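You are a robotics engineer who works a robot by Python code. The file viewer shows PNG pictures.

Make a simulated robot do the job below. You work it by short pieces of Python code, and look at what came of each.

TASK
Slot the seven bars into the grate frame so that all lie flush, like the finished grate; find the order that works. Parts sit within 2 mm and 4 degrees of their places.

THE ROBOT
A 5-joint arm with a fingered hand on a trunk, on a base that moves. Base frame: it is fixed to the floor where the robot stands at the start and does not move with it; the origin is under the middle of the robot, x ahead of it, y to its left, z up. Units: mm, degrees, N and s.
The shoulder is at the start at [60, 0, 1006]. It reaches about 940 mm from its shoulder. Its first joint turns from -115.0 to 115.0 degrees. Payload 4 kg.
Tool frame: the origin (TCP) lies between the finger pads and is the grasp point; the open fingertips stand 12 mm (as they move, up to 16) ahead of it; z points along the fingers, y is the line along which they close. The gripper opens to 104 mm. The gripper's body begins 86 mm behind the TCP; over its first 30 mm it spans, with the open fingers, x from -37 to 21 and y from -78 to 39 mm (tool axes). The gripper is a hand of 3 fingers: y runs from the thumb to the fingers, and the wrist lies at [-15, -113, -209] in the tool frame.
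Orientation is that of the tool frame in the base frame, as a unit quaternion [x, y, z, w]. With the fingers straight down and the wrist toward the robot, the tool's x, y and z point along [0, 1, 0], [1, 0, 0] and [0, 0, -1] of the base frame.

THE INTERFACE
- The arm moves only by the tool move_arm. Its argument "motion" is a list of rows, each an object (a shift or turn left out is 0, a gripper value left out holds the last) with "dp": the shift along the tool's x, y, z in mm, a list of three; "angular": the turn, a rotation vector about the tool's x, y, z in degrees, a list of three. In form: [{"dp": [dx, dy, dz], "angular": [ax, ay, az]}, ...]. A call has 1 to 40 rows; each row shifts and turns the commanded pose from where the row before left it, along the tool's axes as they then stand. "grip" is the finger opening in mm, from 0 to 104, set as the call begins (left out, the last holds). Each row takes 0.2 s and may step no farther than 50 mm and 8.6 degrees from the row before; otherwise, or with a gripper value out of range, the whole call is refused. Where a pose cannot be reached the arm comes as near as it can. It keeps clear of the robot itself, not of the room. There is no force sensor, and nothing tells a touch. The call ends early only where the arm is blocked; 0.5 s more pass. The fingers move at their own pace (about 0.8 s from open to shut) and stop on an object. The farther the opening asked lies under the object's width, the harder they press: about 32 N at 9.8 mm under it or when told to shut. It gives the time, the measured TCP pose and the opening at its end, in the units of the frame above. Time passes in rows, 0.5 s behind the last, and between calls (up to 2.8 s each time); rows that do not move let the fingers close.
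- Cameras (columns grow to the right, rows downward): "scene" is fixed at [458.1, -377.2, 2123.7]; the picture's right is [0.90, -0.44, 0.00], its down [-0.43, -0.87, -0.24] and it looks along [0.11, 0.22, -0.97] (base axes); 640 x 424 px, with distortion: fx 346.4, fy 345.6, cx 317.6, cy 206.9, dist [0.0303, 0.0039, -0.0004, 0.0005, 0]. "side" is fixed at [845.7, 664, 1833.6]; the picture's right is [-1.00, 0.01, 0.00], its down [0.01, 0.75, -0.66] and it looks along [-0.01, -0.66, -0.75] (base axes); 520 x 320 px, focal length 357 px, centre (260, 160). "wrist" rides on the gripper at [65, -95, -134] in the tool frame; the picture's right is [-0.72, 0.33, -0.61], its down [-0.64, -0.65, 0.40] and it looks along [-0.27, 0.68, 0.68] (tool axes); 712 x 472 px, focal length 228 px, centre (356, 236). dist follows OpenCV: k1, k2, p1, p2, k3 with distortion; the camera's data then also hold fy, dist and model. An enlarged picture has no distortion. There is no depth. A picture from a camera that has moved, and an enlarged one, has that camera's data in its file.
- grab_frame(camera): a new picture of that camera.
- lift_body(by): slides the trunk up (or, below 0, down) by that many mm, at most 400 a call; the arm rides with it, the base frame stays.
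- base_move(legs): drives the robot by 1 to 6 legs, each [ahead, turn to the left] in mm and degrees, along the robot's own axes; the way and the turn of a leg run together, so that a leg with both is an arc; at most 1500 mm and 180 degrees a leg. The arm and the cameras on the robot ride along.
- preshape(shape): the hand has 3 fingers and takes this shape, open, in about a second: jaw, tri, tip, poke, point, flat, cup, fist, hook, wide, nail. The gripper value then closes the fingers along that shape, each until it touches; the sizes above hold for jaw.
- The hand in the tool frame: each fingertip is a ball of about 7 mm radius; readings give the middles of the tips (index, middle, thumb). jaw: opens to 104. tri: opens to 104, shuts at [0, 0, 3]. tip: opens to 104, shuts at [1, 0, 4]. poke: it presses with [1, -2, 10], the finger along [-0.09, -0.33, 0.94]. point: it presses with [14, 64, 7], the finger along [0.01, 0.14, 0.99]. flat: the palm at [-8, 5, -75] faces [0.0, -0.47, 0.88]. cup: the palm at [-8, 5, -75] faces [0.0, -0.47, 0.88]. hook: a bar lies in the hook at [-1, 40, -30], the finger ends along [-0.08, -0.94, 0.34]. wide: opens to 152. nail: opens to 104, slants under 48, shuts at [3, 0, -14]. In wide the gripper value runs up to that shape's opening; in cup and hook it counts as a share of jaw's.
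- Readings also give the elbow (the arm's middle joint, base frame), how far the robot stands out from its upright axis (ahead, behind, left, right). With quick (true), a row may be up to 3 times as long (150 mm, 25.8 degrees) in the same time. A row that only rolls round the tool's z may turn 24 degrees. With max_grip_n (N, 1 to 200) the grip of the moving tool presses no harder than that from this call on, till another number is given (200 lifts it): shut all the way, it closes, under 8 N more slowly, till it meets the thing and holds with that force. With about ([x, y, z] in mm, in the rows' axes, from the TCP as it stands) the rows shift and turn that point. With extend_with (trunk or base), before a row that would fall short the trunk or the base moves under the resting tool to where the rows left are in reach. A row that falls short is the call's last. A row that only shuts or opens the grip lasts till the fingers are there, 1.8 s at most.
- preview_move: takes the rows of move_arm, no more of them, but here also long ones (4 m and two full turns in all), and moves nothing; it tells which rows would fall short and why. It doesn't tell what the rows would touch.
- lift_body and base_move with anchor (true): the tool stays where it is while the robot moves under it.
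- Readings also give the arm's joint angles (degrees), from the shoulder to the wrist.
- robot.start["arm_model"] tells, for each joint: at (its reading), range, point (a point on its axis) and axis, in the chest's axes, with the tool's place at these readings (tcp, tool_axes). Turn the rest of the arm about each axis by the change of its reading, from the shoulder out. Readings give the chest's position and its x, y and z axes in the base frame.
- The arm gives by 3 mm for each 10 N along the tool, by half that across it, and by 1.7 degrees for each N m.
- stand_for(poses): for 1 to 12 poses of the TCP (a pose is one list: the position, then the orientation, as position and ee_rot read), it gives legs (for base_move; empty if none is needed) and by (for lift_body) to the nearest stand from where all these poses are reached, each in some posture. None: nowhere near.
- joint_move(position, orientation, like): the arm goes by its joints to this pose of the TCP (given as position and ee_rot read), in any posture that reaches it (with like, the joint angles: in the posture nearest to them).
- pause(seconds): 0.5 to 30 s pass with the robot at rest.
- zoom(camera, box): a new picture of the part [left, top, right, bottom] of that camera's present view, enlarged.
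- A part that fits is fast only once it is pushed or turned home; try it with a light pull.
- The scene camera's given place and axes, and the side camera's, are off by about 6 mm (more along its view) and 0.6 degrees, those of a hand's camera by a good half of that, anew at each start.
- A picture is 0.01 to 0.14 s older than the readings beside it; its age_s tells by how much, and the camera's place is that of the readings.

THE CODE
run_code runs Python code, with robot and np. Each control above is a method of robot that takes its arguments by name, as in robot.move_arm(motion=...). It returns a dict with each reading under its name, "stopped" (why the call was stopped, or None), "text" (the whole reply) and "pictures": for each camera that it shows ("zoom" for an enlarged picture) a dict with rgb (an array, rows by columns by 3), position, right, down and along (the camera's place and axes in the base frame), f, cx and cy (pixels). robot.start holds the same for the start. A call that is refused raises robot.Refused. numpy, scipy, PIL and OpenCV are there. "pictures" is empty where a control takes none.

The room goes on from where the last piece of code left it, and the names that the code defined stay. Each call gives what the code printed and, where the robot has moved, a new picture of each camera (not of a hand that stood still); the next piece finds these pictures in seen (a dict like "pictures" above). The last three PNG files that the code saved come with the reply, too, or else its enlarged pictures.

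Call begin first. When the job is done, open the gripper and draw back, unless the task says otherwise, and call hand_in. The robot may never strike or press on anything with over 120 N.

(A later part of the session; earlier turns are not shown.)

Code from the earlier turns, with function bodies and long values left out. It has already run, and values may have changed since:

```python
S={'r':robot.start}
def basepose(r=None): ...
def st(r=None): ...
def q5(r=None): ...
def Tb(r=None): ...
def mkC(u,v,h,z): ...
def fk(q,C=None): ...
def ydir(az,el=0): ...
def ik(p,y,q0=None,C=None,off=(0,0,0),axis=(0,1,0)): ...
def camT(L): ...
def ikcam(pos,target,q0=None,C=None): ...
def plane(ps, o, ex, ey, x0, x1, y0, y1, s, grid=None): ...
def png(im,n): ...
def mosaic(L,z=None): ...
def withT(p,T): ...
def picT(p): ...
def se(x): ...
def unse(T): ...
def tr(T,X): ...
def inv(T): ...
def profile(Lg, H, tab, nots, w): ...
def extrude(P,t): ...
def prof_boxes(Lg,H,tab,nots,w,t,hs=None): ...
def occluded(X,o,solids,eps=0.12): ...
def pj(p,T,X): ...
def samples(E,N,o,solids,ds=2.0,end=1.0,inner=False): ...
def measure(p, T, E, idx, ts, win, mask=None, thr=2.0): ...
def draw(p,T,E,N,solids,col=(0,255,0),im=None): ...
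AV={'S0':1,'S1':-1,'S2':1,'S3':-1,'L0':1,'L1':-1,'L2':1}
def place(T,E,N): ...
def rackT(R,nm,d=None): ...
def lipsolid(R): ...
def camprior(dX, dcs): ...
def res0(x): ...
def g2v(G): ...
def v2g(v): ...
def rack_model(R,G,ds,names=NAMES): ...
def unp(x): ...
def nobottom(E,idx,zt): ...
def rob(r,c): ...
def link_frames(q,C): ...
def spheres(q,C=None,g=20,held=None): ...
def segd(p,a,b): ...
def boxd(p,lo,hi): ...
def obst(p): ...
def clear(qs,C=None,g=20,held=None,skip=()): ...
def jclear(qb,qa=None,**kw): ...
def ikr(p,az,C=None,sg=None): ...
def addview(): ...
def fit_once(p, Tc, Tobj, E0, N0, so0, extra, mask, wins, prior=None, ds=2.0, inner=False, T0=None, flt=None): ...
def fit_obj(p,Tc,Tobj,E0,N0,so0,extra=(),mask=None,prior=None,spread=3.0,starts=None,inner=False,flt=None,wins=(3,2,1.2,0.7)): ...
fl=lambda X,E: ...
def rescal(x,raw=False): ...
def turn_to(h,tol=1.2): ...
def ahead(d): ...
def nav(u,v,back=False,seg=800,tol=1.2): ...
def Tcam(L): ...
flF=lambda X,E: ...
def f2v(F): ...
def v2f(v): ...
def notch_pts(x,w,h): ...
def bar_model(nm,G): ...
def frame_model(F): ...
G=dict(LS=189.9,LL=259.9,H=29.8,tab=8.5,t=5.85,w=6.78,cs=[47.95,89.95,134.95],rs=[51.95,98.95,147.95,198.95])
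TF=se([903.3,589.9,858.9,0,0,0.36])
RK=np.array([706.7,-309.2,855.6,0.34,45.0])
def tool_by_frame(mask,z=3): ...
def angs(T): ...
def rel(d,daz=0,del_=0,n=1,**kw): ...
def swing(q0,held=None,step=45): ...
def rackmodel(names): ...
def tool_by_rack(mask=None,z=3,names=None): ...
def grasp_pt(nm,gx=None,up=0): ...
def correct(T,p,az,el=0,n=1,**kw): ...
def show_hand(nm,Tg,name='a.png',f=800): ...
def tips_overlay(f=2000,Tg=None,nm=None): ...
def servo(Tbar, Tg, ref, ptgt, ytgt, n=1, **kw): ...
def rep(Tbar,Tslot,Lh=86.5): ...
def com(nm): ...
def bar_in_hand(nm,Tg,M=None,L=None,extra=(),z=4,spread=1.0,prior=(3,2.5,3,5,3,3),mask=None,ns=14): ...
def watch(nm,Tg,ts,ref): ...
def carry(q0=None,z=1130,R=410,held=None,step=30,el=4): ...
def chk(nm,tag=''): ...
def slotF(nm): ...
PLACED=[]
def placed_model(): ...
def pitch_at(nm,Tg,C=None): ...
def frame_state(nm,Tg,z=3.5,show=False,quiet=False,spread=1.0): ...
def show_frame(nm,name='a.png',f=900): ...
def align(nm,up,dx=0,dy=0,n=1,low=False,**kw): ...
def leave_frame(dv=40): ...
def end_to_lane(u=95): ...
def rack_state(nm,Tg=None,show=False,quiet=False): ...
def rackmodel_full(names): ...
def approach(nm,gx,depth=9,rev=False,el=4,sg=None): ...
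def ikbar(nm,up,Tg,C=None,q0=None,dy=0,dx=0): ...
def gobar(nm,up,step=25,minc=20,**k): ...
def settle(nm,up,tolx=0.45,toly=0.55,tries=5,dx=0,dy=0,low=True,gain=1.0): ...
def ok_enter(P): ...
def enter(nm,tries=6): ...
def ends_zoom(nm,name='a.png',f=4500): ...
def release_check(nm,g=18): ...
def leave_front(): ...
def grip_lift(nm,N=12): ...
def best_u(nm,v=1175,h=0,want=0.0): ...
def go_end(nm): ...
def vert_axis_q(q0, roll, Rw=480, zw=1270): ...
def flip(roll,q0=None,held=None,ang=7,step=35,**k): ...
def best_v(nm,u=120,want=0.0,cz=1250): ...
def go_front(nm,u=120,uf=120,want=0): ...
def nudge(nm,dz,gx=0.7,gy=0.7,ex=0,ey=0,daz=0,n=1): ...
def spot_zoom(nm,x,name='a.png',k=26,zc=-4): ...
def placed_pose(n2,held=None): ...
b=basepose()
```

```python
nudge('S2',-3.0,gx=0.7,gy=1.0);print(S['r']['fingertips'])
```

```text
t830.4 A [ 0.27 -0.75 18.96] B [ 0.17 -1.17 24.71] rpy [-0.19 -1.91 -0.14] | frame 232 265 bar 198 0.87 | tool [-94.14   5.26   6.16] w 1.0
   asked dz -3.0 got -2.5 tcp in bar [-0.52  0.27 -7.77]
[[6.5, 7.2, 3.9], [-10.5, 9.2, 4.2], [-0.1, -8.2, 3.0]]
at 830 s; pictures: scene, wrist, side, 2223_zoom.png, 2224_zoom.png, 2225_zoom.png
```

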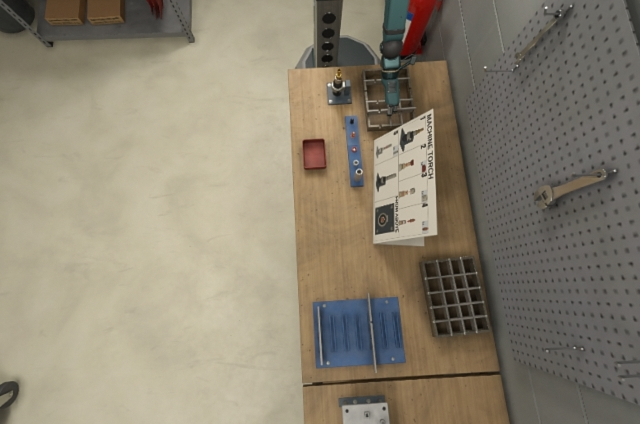

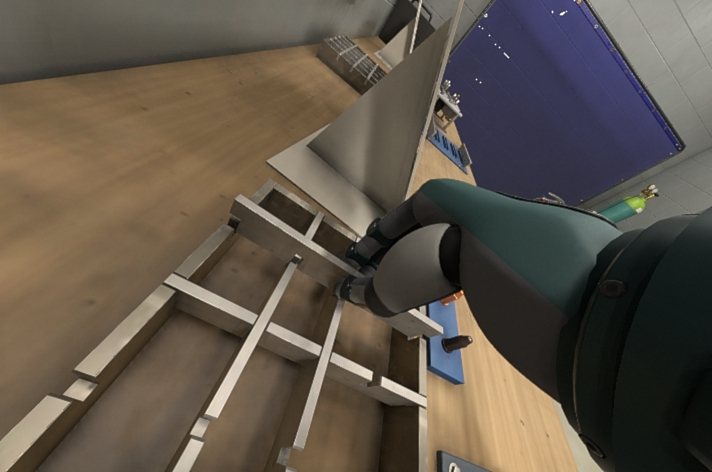

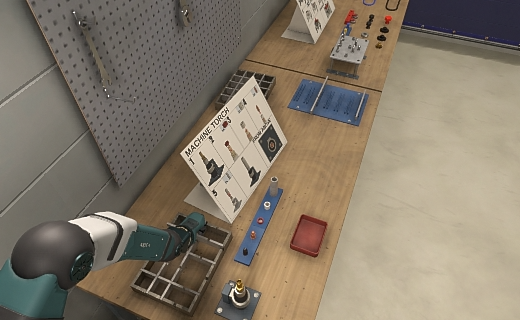

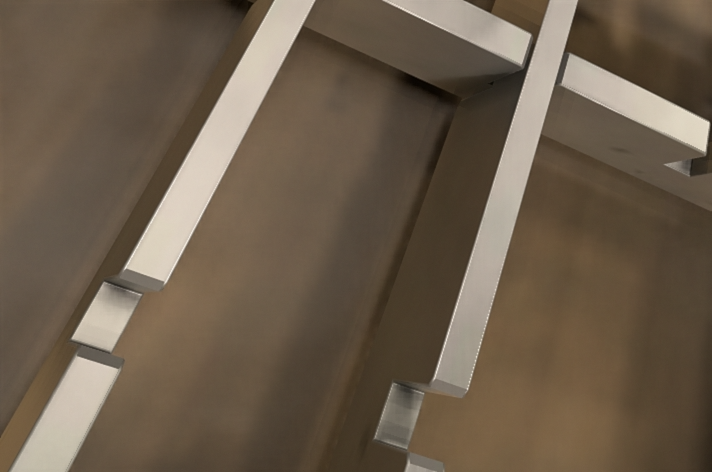

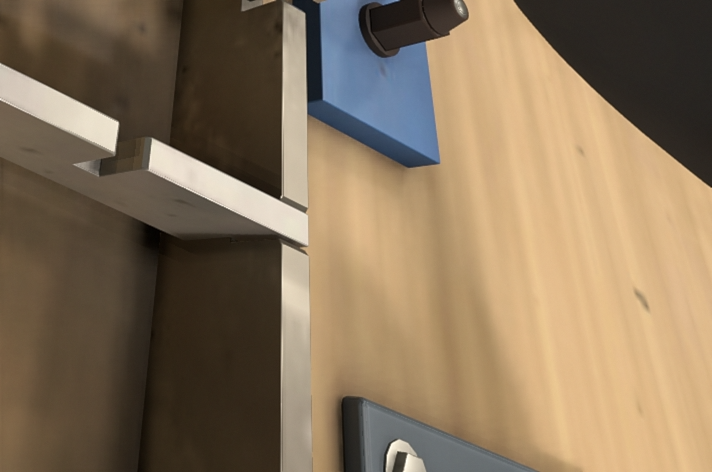

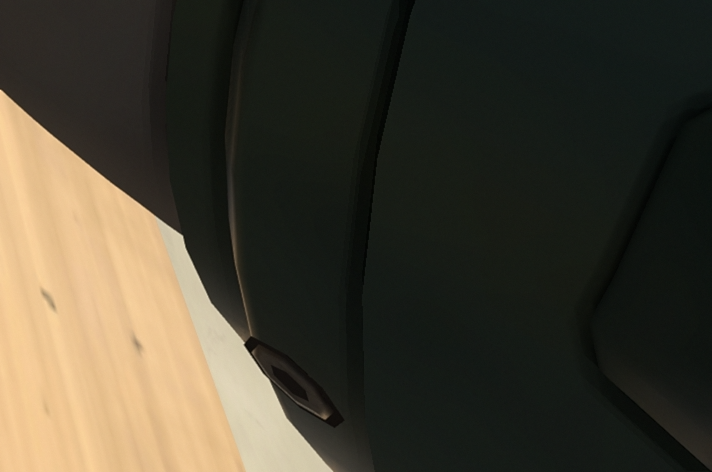

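```python
nudge('S2',-1.5,gx=0.7,gy=1.1)
if abs(S['P'][:,1].mean())>0.45: nudge('S2',-0.5,gx=0.7,gy=1.0)
```

```text
t830.8 A [-0.18  0.38 18.37] B [-0.24 -0.31 22.84] rpy [-1.15 -1.48 -0.24] | frame 229 267 bar 193 0.85 | tool [-94.14   5.36   6.16] w 1.1
   asked dz -1.5 got -1.3 tcp in bar [-0.75  0.31 -7.79]
at 831 s; pictures: scene, wrist, side, 2242_zoom.png, 2243_zoom.png, 2244_zoom.png
```

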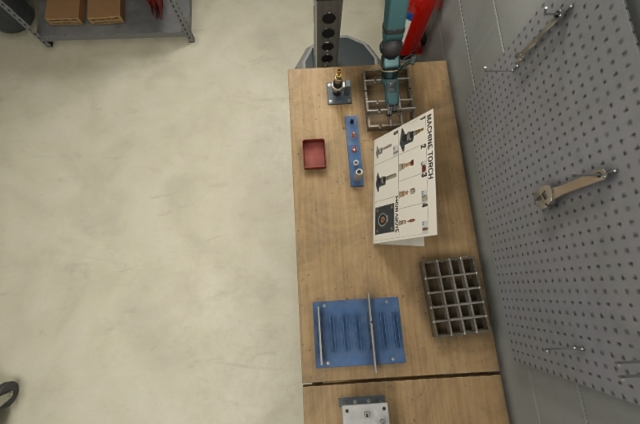

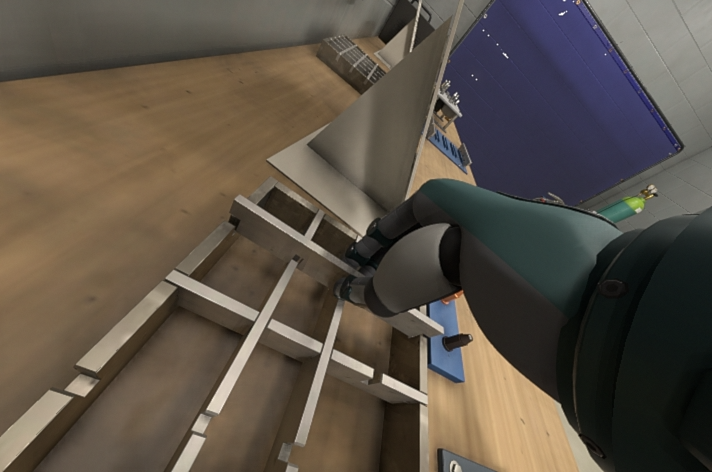

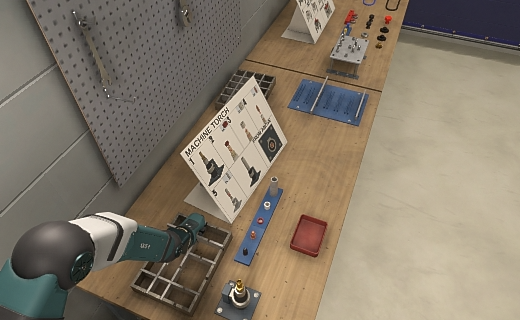

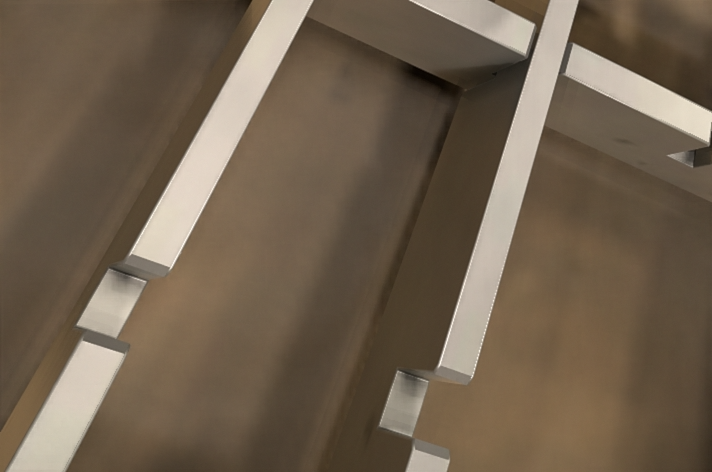

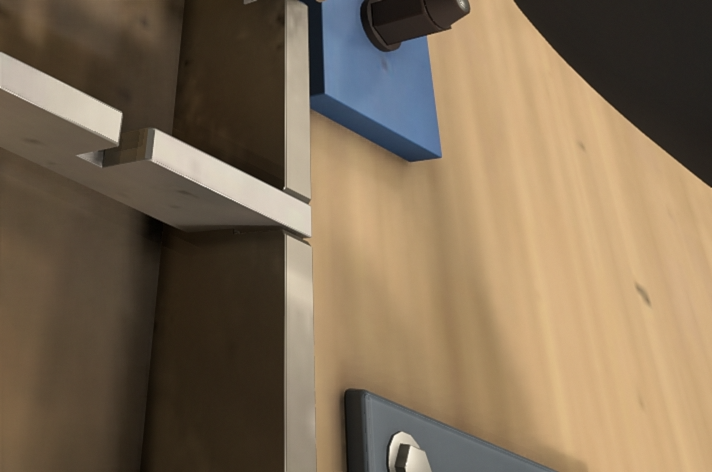

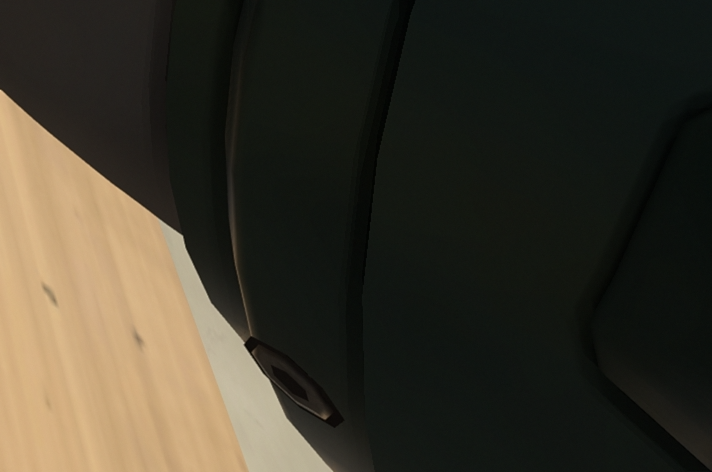

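```python
nudge('S2',-0.8,gx=0.5,gy=0.0,ey=-0.1)
P=S['P']
if abs(P[:,0].mean())<0.5 and np.abs(P[:,1]).max()<0.65: release_check('S2',g=14);show_frame('S2')
```

```text
t831.1 A [-0.19  0.41 18.37] B [-0.25 -0.31 22.83] rpy [-1.15 -1.48 -0.25] | frame 234 268 bar 198 0.87 | tool [-94.13   5.34   6.15] w 1.1
   asked dz -0.8 got -0.0 tcp in bar [-0.76  0.32 -7.82]
t833.5 A [-1.06 -1.72  5.28] B [-1.14 -7.03  4.96] rpy [-10.27   0.26  -1.74] | frame 241 276 bar 200 0.69 | tool [-94.2    5.42   6.08] w 15.1
at 833 s; pictures: scene, wrist, side, a.png
```

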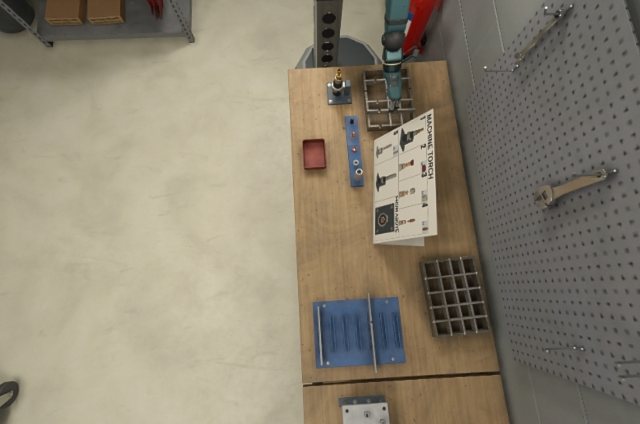

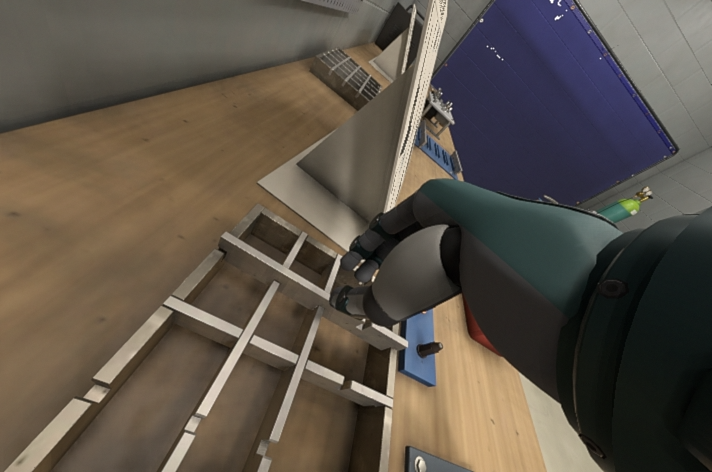

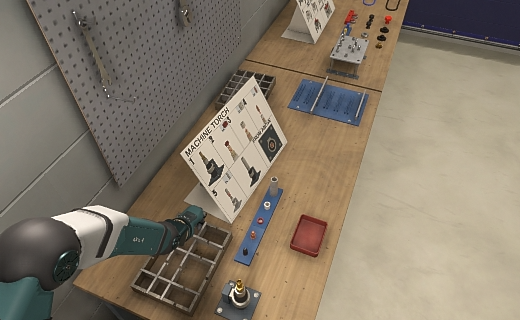

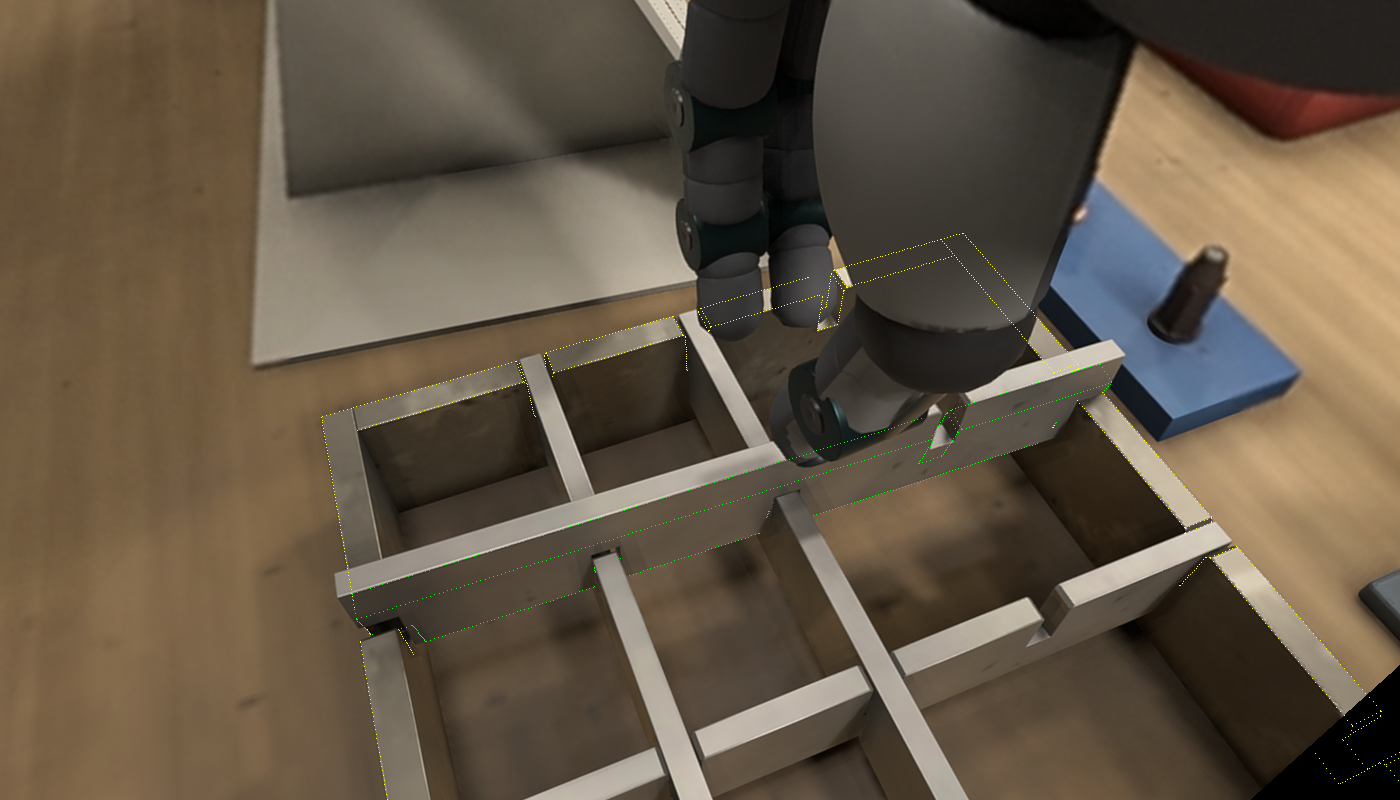

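```python
best=None
for dy,yaw in [(0,0),(-2,-1),(-3,-1.7),(-2,0),(2,0)]:
    g=inv(S['Tt'])@TF@slotF('S2')@se([0,dy,15,0,0,yaw]);frame_state('S2',g,spread=1.0)
    if best is None or S['q'][1]>best[0]: best=(S['q'][1],S['Tg'].copy())
frame_state('S2',best[1],show=True,spread=0.3)
```

```text
t833.5 A [-0.17  3.53 15.23] B [-0.24 -1.61 15.  ] rpy [-0.16  0.08 -1.7 ] | frame 245 280 bar 261 0.82 | tool [-94.18   5.39   6.04] w 15.1
t833.5 A [-0.16  3.55 15.26] B [-0.24 -1.65 14.93] rpy [-0.15  0.11 -1.72] | frame 245 283 bar 263 0.83 | tool [-94.18   5.39   6.05] w 15.1
t833.5 A [-3.06  2.03 12.12] B [-3.14 -3.14 11.87] rpy [ 0.7   0.07 -1.71] | frame 248 283 bar 215 0.76 | tool [-94.19   5.38   6.05] w 15.1
t833.5 A [-0.16  3.54 15.25] B [-0.24 -1.64 14.96] rpy [-0.15  0.1  -1.71] | frame 244 281 bar 263 0.83 | tool [-94.18   5.39   6.05] w 15.1
t833.5 A [-0.15  3.55 15.26] B [-0.23 -1.67 14.89] rpy [-0.14  0.12 -1.73] | frame 245 281 bar 266 0.84 | tool [-94.18   5.39   6.05] w 15.1
t833.5 A [-0.15  3.57 15.29] B [-0.23 -1.68 14.87] rpy [-0.16  0.14 -1.74] | frame 246 282 bar 263 0.83 | tool [-94.18   5.4    6.04] w 15.1
at 833 s; pictures: a.png
```

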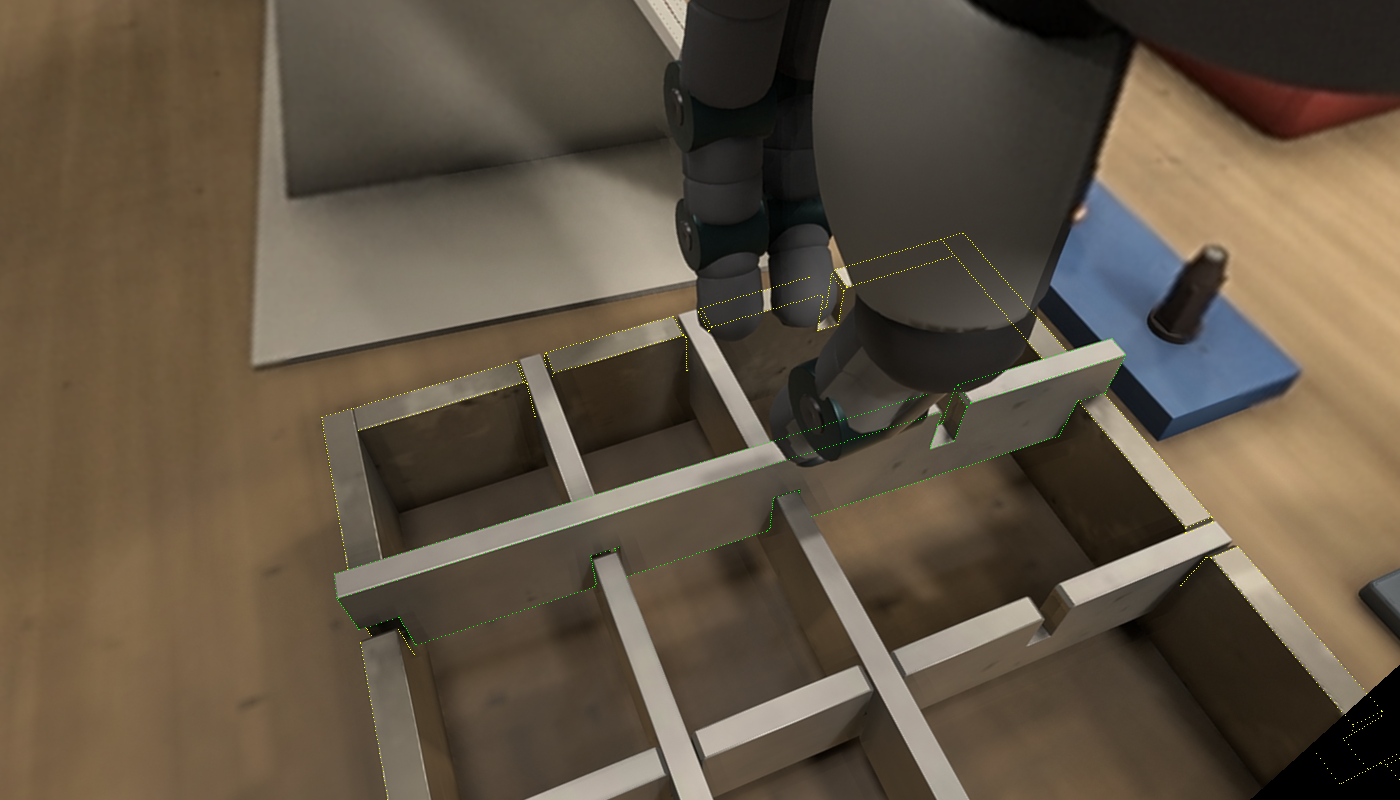

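```python
def keep():
    S['Tbar']=S['Tt']@S['Tg'];S['dT']=S['Tt']@inv(Tb())
def free_state(nm,show=False):
    Tt=S['dT']@Tb();best=None
    for T in (S['Tbar'],TF@slotF(nm)):
        frame_state(nm,inv(Tt)@T,spread=0.8,quiet=True)
        if best is None or S['q'][1]>best[0]: best=(S['q'][1],S['Tg'].copy())
        if best[0]>0.8: break
    frame_state(nm,best[1],spread=0.3,show=show);keep()
    Ti=inv(TF@slotF(nm))@S['Tt'];print('   tcp in slot',Ti[:3,3],'tips',np.round(tr(Ti,S['r']['fingertips']),1).tolist())
keep();Ts=TF@slotF('S2')
p=tr(Ts,[[-63,3.5,42]])[0];correct(S['Tt'],p,-90.5,4,n=4);free_state('S2',show=True);print(clear([q5()]))
```

```text
t834.7 A [-0.27  3.54 15.23] B [-0.34 -1.7  14.94] rpy [-0.16  0.1  -1.74] | frame 295 325 bar 298 0.85 | tool [-90.27   4.12  -1.49] w 15.1
   tcp in slot [-62.47   2.94  40.07] tips [[-56.3, -11.7, 36.8], [-73.7, -11.8, 36.7], [-62.9, 17.9, 35.4]]
{'parts': (49, 'hand1'), 'sign': (60, 'hand3'), 'bench': (62, 'hand2'), 'torch': (86, 'hand6')}
at 835 s; pictures: scene, wrist, side, a.png
```

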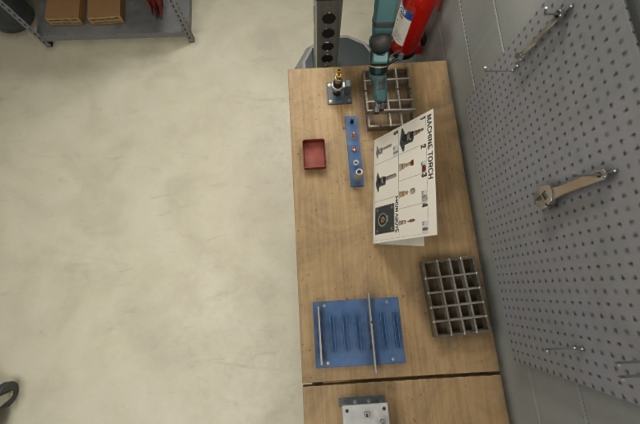

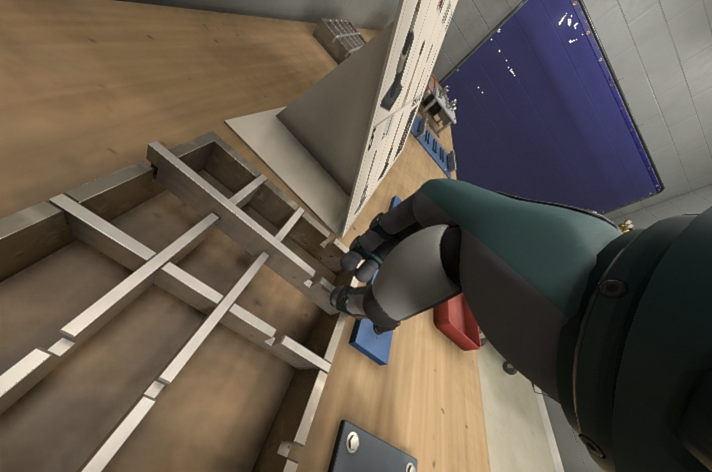

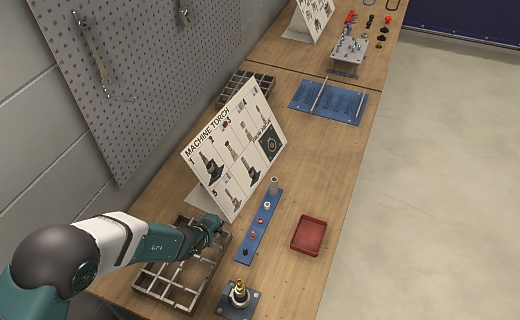

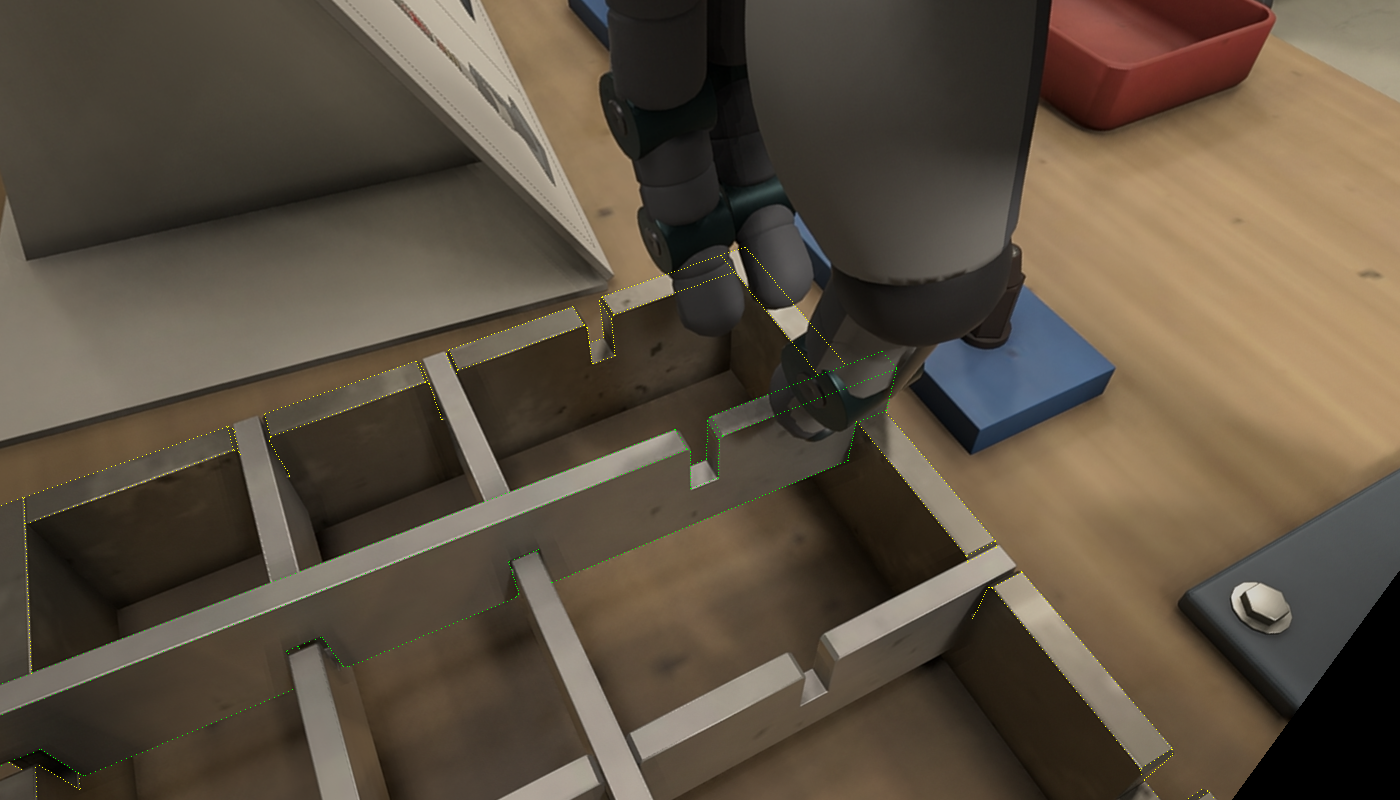

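```python
rel([0,0.3,-20],n=3);free_state('S2')
Ti=inv(Ts)@S['Tt'];rel([-63-Ti[0,3],2.8-Ti[1,3],5.5-Ti[2,3]],n=3);free_state('S2')
rel([0,-4,0],n=2);free_state('S2',show=True)
```

```text
t835.8 A [-0.3   3.58 15.25] B [-0.38 -1.62 15.04] rpy [-0.22  0.07 -1.73] | frame 273 299 bar 282 0.87 | tool [-90.31   4.03  -1.5 ] w 15.1
   tcp in slot [-63.63   3.57  19.96] tips [[-57.5, -11.1, 16.7], [-74.8, -11.2, 16.6], [-64.0, 18.6, 15.3]]
t836.8 A [-1.1   4.33 16.2 ] B [-1.18 -0.68 16.16] rpy [-0.82  0.02 -1.66] | frame 252 280 bar 246 0.85 | tool [-90.23   4.08  -1.42] w 15.1
   tcp in slot [-63.28   3.27   5.79] tips [[-57.1, -11.4, 2.6], [-74.4, -11.5, 2.4], [-63.7, 18.3, 1.1]]
t837.4 A [-0.36  3.47 15.07] B [-0.44 -1.52 15.01] rpy [-0.32  0.02 -1.65] | frame 250 275 bar 262 0.87 | tool [-90.21   4.15  -1.41] w 15.1
   tcp in slot [-62.64  -0.93   6.14] tips [[-56.5, -15.6, 2.9], [-73.8, -15.7, 2.8], [-63.1, 14.1, 1.5]]
at 837 s; pictures: scene, wrist, side, a.png
```

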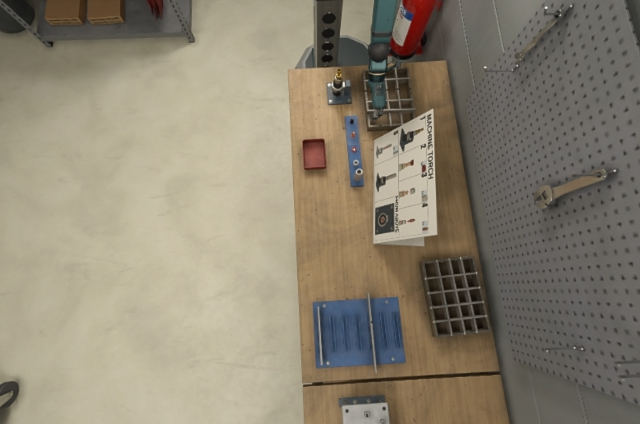

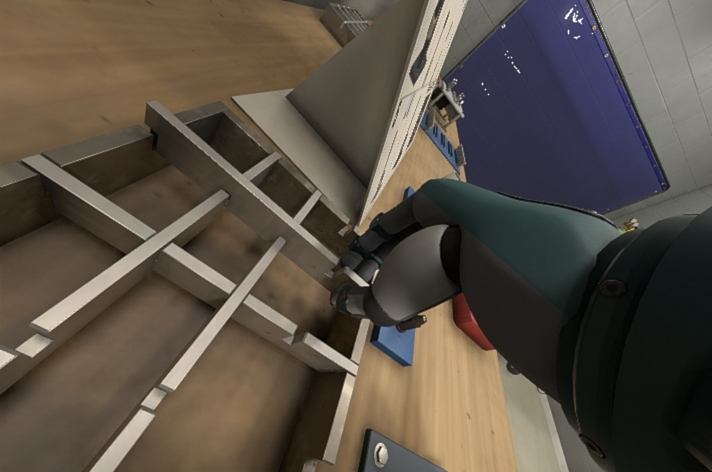

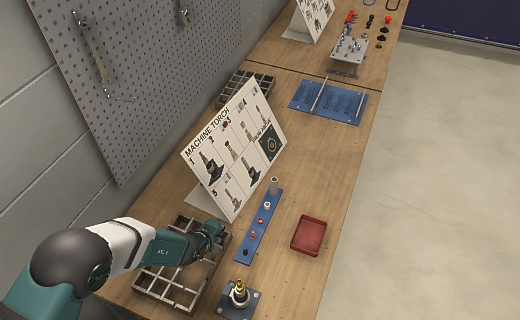

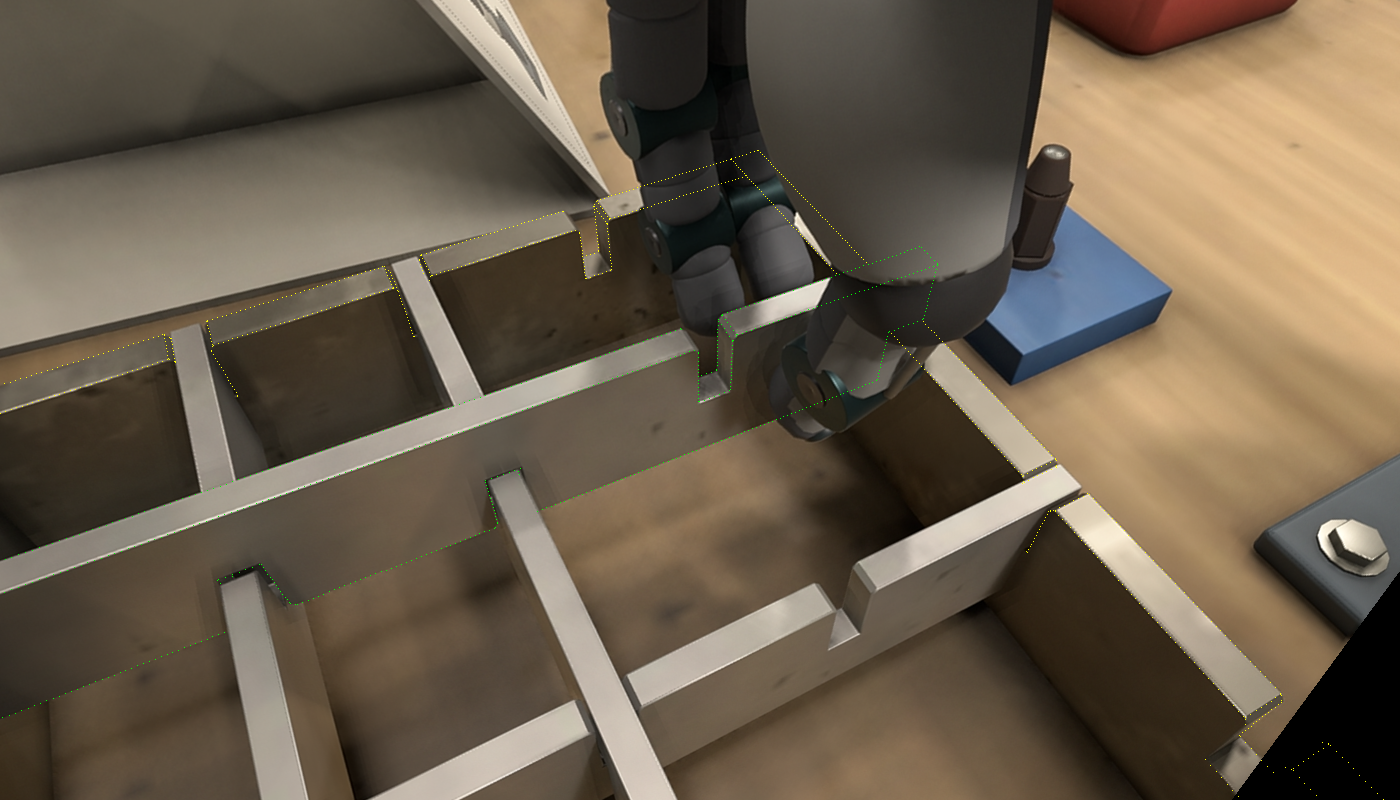

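```python
for i in range(6):
    rel([0,-1.1,0]);free_state('S2');P=S['P']
    if P[:,2].min()<12.5 or P[0,1]<0.6: break
show_frame('S2')
```

```text
t837.9 A [-0.39  3.41 14.95] B [-0.46 -1.45 15.07] rpy [-0.28 -0.03 -1.61] | frame 248 270 bar 261 0.85 | tool [-90.24   4.13  -1.45] w 15.1
   tcp in slot [-63.61  -1.85   5.84] tips [[-57.5, -16.5, 2.6], [-74.8, -16.6, 2.5], [-64.0, 13.2, 1.2]]
t838.4 A [-0.43  2.75 14.9 ] B [-0.48 -1.56 15.07] rpy [-0.26 -0.05 -1.43] | frame 243 259 bar 257 0.84 | tool [-90.23   4.1   -1.45] w 15.1
   tcp in slot [-63.68  -2.87   5.67] tips [[-57.5, -17.5, 2.4], [-74.8, -17.6, 2.3], [-64.1, 12.1, 1.0]]
t839.0 A [-0.47  2.02 14.91] B [-0.49 -0.88 15.17] rpy [ 2.39 -0.11 -0.96] | frame 241 255 bar 257 0.84 | tool [-90.23   4.1   -1.44] w 15.1
   tcp in slot [-63.79  -4.41   5.7 ] tips [[-57.7, -19.0, 2.5], [-75.0, -19.2, 2.3], [-64.2, 11.4, 2.0]]
t839.6 A [-0.12 -0.6  -0.37] B [-0.12 -0.03 -0.14] rpy [-0.1  -0.08  0.19] | frame 232 248 bar 243 0.8 | tool [-90.19   4.09  -1.39] w 14.6
   tcp in slot [-62.98  -5.62   5.45] tips [[-56.8, -20.3, 2.2], [-74.1, -20.4, 2.1], [-62.2, 8.9, 1.5]]
at 840 s; pictures: scene, wrist, side, a.png
```

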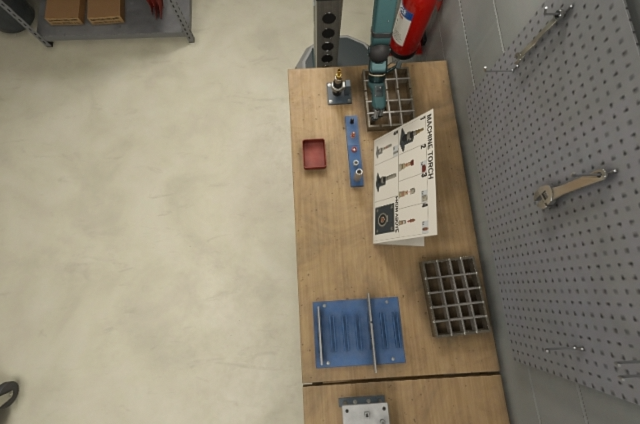

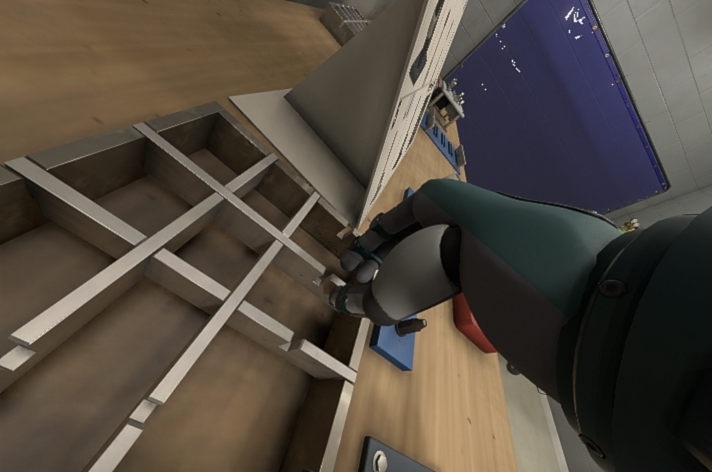

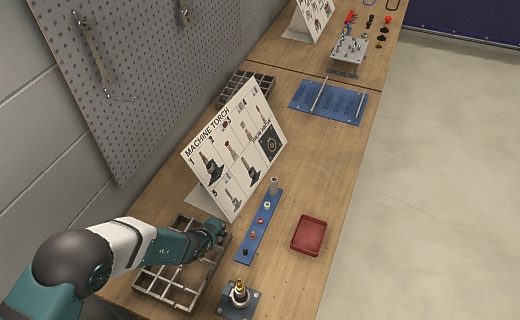

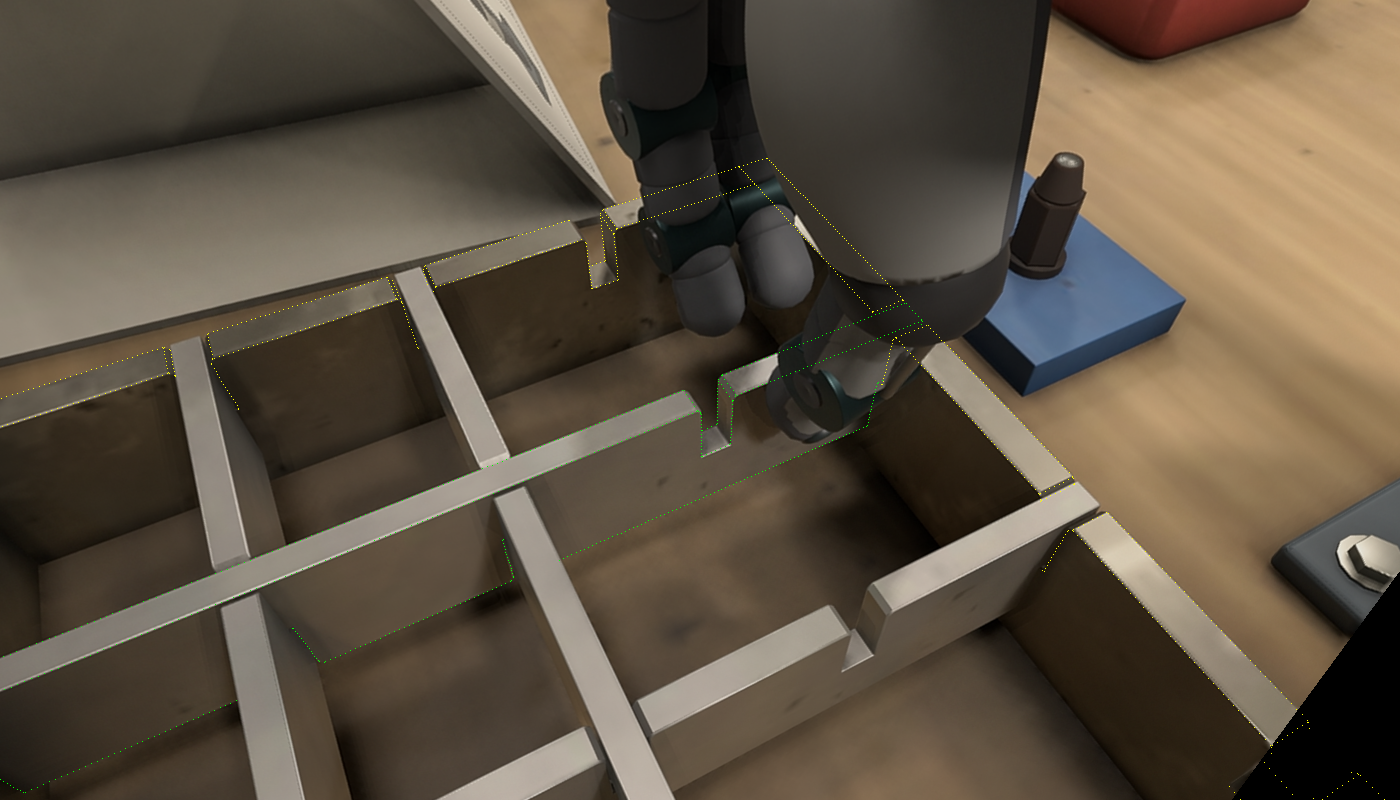

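```python
rel([0,4,0]);rel([0,1,35],n=3);free_state('S2');PLACED.append('S2')
for n2 in PLACED: placed_pose(n2)
leave_frame(70);carry(86);st()
nm='L0';Ts=rackT(RK,nm);p=tr(Ts,[[-2,0,-8.3]])[0];print(Ts[:3,0],p,AV)
for el in (4,0):
  for v in [-200,-230,-260,-300,-330]:
    C=mkC(110,v,0,1250);q,e=ik(p,ydir(RK[3],el),[0,45,110,-10,0],C);T=fk(q,C);S['Tg']=inv(T)@Ts
    for uf in (120,170):
        bv=best_v(nm,uf);C2=mkC(uf,bv,0,1250);q2,e2=ikbar(nm,5,S['Tg'],C2,[0,70,70,0,0]);print(el,v,angs(T),uf,round(bv),q2,clear([q2],C2))
```

```text
t841.2 A [-0.   -0.22  0.14] B [-0.   -0.22 -0.34] rpy [ 0.02  0.16 -0.  ] | frame 273 305 bar 279 0.81 | tool [-90.33   4.04  -1.54] w 14.1
   tcp in slot [-63.84  -0.71  40.93] tips [[-57.7, -15.4, 37.7], [-75.0, -15.5, 37.6], [-63.0, 13.8, 37.0]]
S3 [-0.03 -0.34 -0.05  0.09 -0.   -0.03] (327, np.float64(0.88), 0.023)
L2 [ 0.11 -0.11 -0.11  0.32 -0.03 -0.07] (266, np.float64(0.6), 0.035)
S1 [ 0.  0. -0.  0. -0. -0.] (0, np.float64(0.0), 9)
L1 [ 0.24  0.25 -0.07 -0.03  0.03 -0.05] (264, np.float64(0.56), 0.027)
S2 [ 0.03 -0.19 -0.04 -0.01  0.07  0.05] (278, np.float64(0.8), 0.036)
t 845.1 stop None tcp [ 890.96  752.87 1128.5 ] yaz -83.87 yel 4.05 xel -1.48 grip 14.1 base [ 789.73 1158.47    0.42] cz 1249.7 q [86.3, -0.1, 142.8, -3.9, -2.5]
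[ 0.01 -1.    0.  ] [ 751.69 -306.93  847.3 ] {'S0': 1, 'S1': -1, 'S2': 1, 'S3': -1, 'L0': 1, 'L1': -1, 'L2': 1}
4 -200 [ 0.34  4.   -9.43] 120 717 [ 10.98  69.99  76.49  -8.43 -14.21] {'torch': (13, 'fore'), 'bench': (17, 'hand2'), 'parts': (58, 'hand6'), 'sign': (151, 'hand8')}
4 -200 [ 0.34  4.   -9.43] 170 707 [ 10.97  64.76  90.04 -16.74 -14.2 ] {'torch': (13, 'fore'), 'bench': (17, 'hand2'), 'parts': (58, 'hand6'), 'sign': (151, 'hand8')}
4 -230 [ 0.34  4.   -7.17] 120 682 [  8.3   69.39  77.83  -8.76 -10.83] {'bench': (17, 'hand2'), 'torch': (17, 'fore'), 'parts': (56, 'hand6'), 'sign': (148, 'hand8')}
4 -230 [ 0.34  4.   -7.17] 170 675 [  8.29  64.31  91.07 -16.93 -10.83] {'bench': (17, 'hand2'), 'torch': (17, 'fore'), 'parts': (56, 'hand6'), 'sign': (148, 'hand8')}
4 -260 [ 0.34  4.   -4.91] 120 647 [ 5.59 68.99 78.75 -9.   -7.44] {'bench': (17, 'hand2'), 'torch': (20, 'hand13'), 'parts': (54, 'hand6'), 'sign': (144, 'hand8')}
4 -260 [ 0.34  4.   -4.91] 170 642 [  5.59  64.03  91.78 -17.07  -7.44] {'bench': (17, 'hand2'), 'torch': (20, 'hand13'), 'parts': (54, 'hand6'), 'sign': (144, 'hand8')}
4 -300 [ 0.34  4.   -1.9 ] 120 601 [ 1.96 68.76 79.36 -9.16 -2.9 ] {'bench': (17, 'hand2'), 'torch': (17, 'hand12'), 'parts': (52, 'hand6'), 'sign': (140, 'hand8')}
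4 -300 [ 0.34  4.   -1.9 ] 170 600 [  1.96  63.88  92.25 -17.17  -2.9 ] {'bench': (17, 'hand2'), 'torch': (17, 'hand12'), 'parts': (52, 'hand6'), 'sign': (140, 'hand8')}
4 -330 [0.34 4.   0.35] 120 567 [-0.77 68.81 79.36 -9.18  0.52] {'torch': (14, 'hand12'), 'bench': (17, 'hand2'), 'parts': (50, 'hand6'), 'sign': (137, 'hand8')}
4 -330 [0.34 4.   0.35] 170 568 [ -0.77  63.93  92.24 -17.18   0.52] {'torch': (14, 'hand12'), 'bench': (17, 'hand2'), 'parts': (50, 'hand6'), 'sign': (137, 'hand8')}
0 -200 [ 0.34 -0.   -8.68] 120 717 [ 10.97  70.56  72.99  -1.42 -14.24] {'bench': (17, 'hand0'), 'torch': (27, 'fore'), 'parts': (59, 'hand6'), 'sign': (149, 'hand8')}
0 -200 [ 0.34 -0.   -8.68] 170 707 [ 10.97  64.85  87.2   -9.92 -14.23] {'bench': (17, 'hand0'), 'torch': (27, 'fore'), 'parts': (59, 'hand6'), 'sign': (149, 'hand8')}
0 -230 [ 0.34  0.   -6.59] 120 682 [  8.3   69.92  74.4   -1.83 -10.86] {'bench': (17, 'hand0'), 'torch': (30, 'fore'), 'parts': (58, 'hand6'), 'sign': (146, 'hand8')}
0 -230 [ 0.34  0.   -6.59] 170 675 [  8.3   64.39  88.27 -10.17 -10.86] {'bench': (17, 'hand0'), 'torch': (30, 'fore'), 'parts': (58, 'hand6'), 'sign': (146, 'hand8')}
0 -260 [ 0.34  0.   -4.51] 120 647 [ 5.6  69.5  75.39 -2.12 -7.46] {'bench': (17, 'hand0'), 'torch': (28, 'hand12'), 'parts': (56, 'hand6'), 'sign': (143, 'hand8')}
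0 -260 [ 0.34  0.   -4.51] 170 643 [  5.59  64.09  89.02 -10.35  -7.46] {'bench': (17, 'hand0'), 'torch': (28, 'hand12'), 'parts': (56, 'hand6'), 'sign': (143, 'hand8')}
0 -300 [ 0.34  0.   -1.75] 120 602 [ 1.96 69.24 76.05 -2.33 -2.9 ] {'bench': (17, 'hand0'), 'torch': (26, 'hand12'), 'parts': (54, 'hand6'), 'sign': (139, 'hand8')}
0 -300 [ 0.34  0.   -1.75] 170 600 [  1.96  63.92  89.52 -10.48  -2.9 ] {'bench': (17, 'hand0'), 'torch': (26, 'hand12'), 'parts': (54, 'hand6'), 'sign': (139, 'hand8')}
0 -330 [ 0.34 -0.    0.32] 120 567 [-0.77 69.28 76.07 -2.36  0.52] {'bench': (18, 'hand1'), 'torch': (24, 'hand12'), 'parts': (53, 'hand6'), 'sign': (136, 'hand8')}
0 -330 [ 0.34 -0.    0.32] 170 568 [ -0.77  63.97  89.53 -10.51   0.52] {'bench': (18, 'hand1'), 'torch': (24, 'hand12'), 'parts': (53, 'hand6'), 'sign': (136, 'hand8')}
at 845 s; pictures: scene, wrist, side, 2687_zoom.png, 2688_zoom.png, 2689_zoom.png
```

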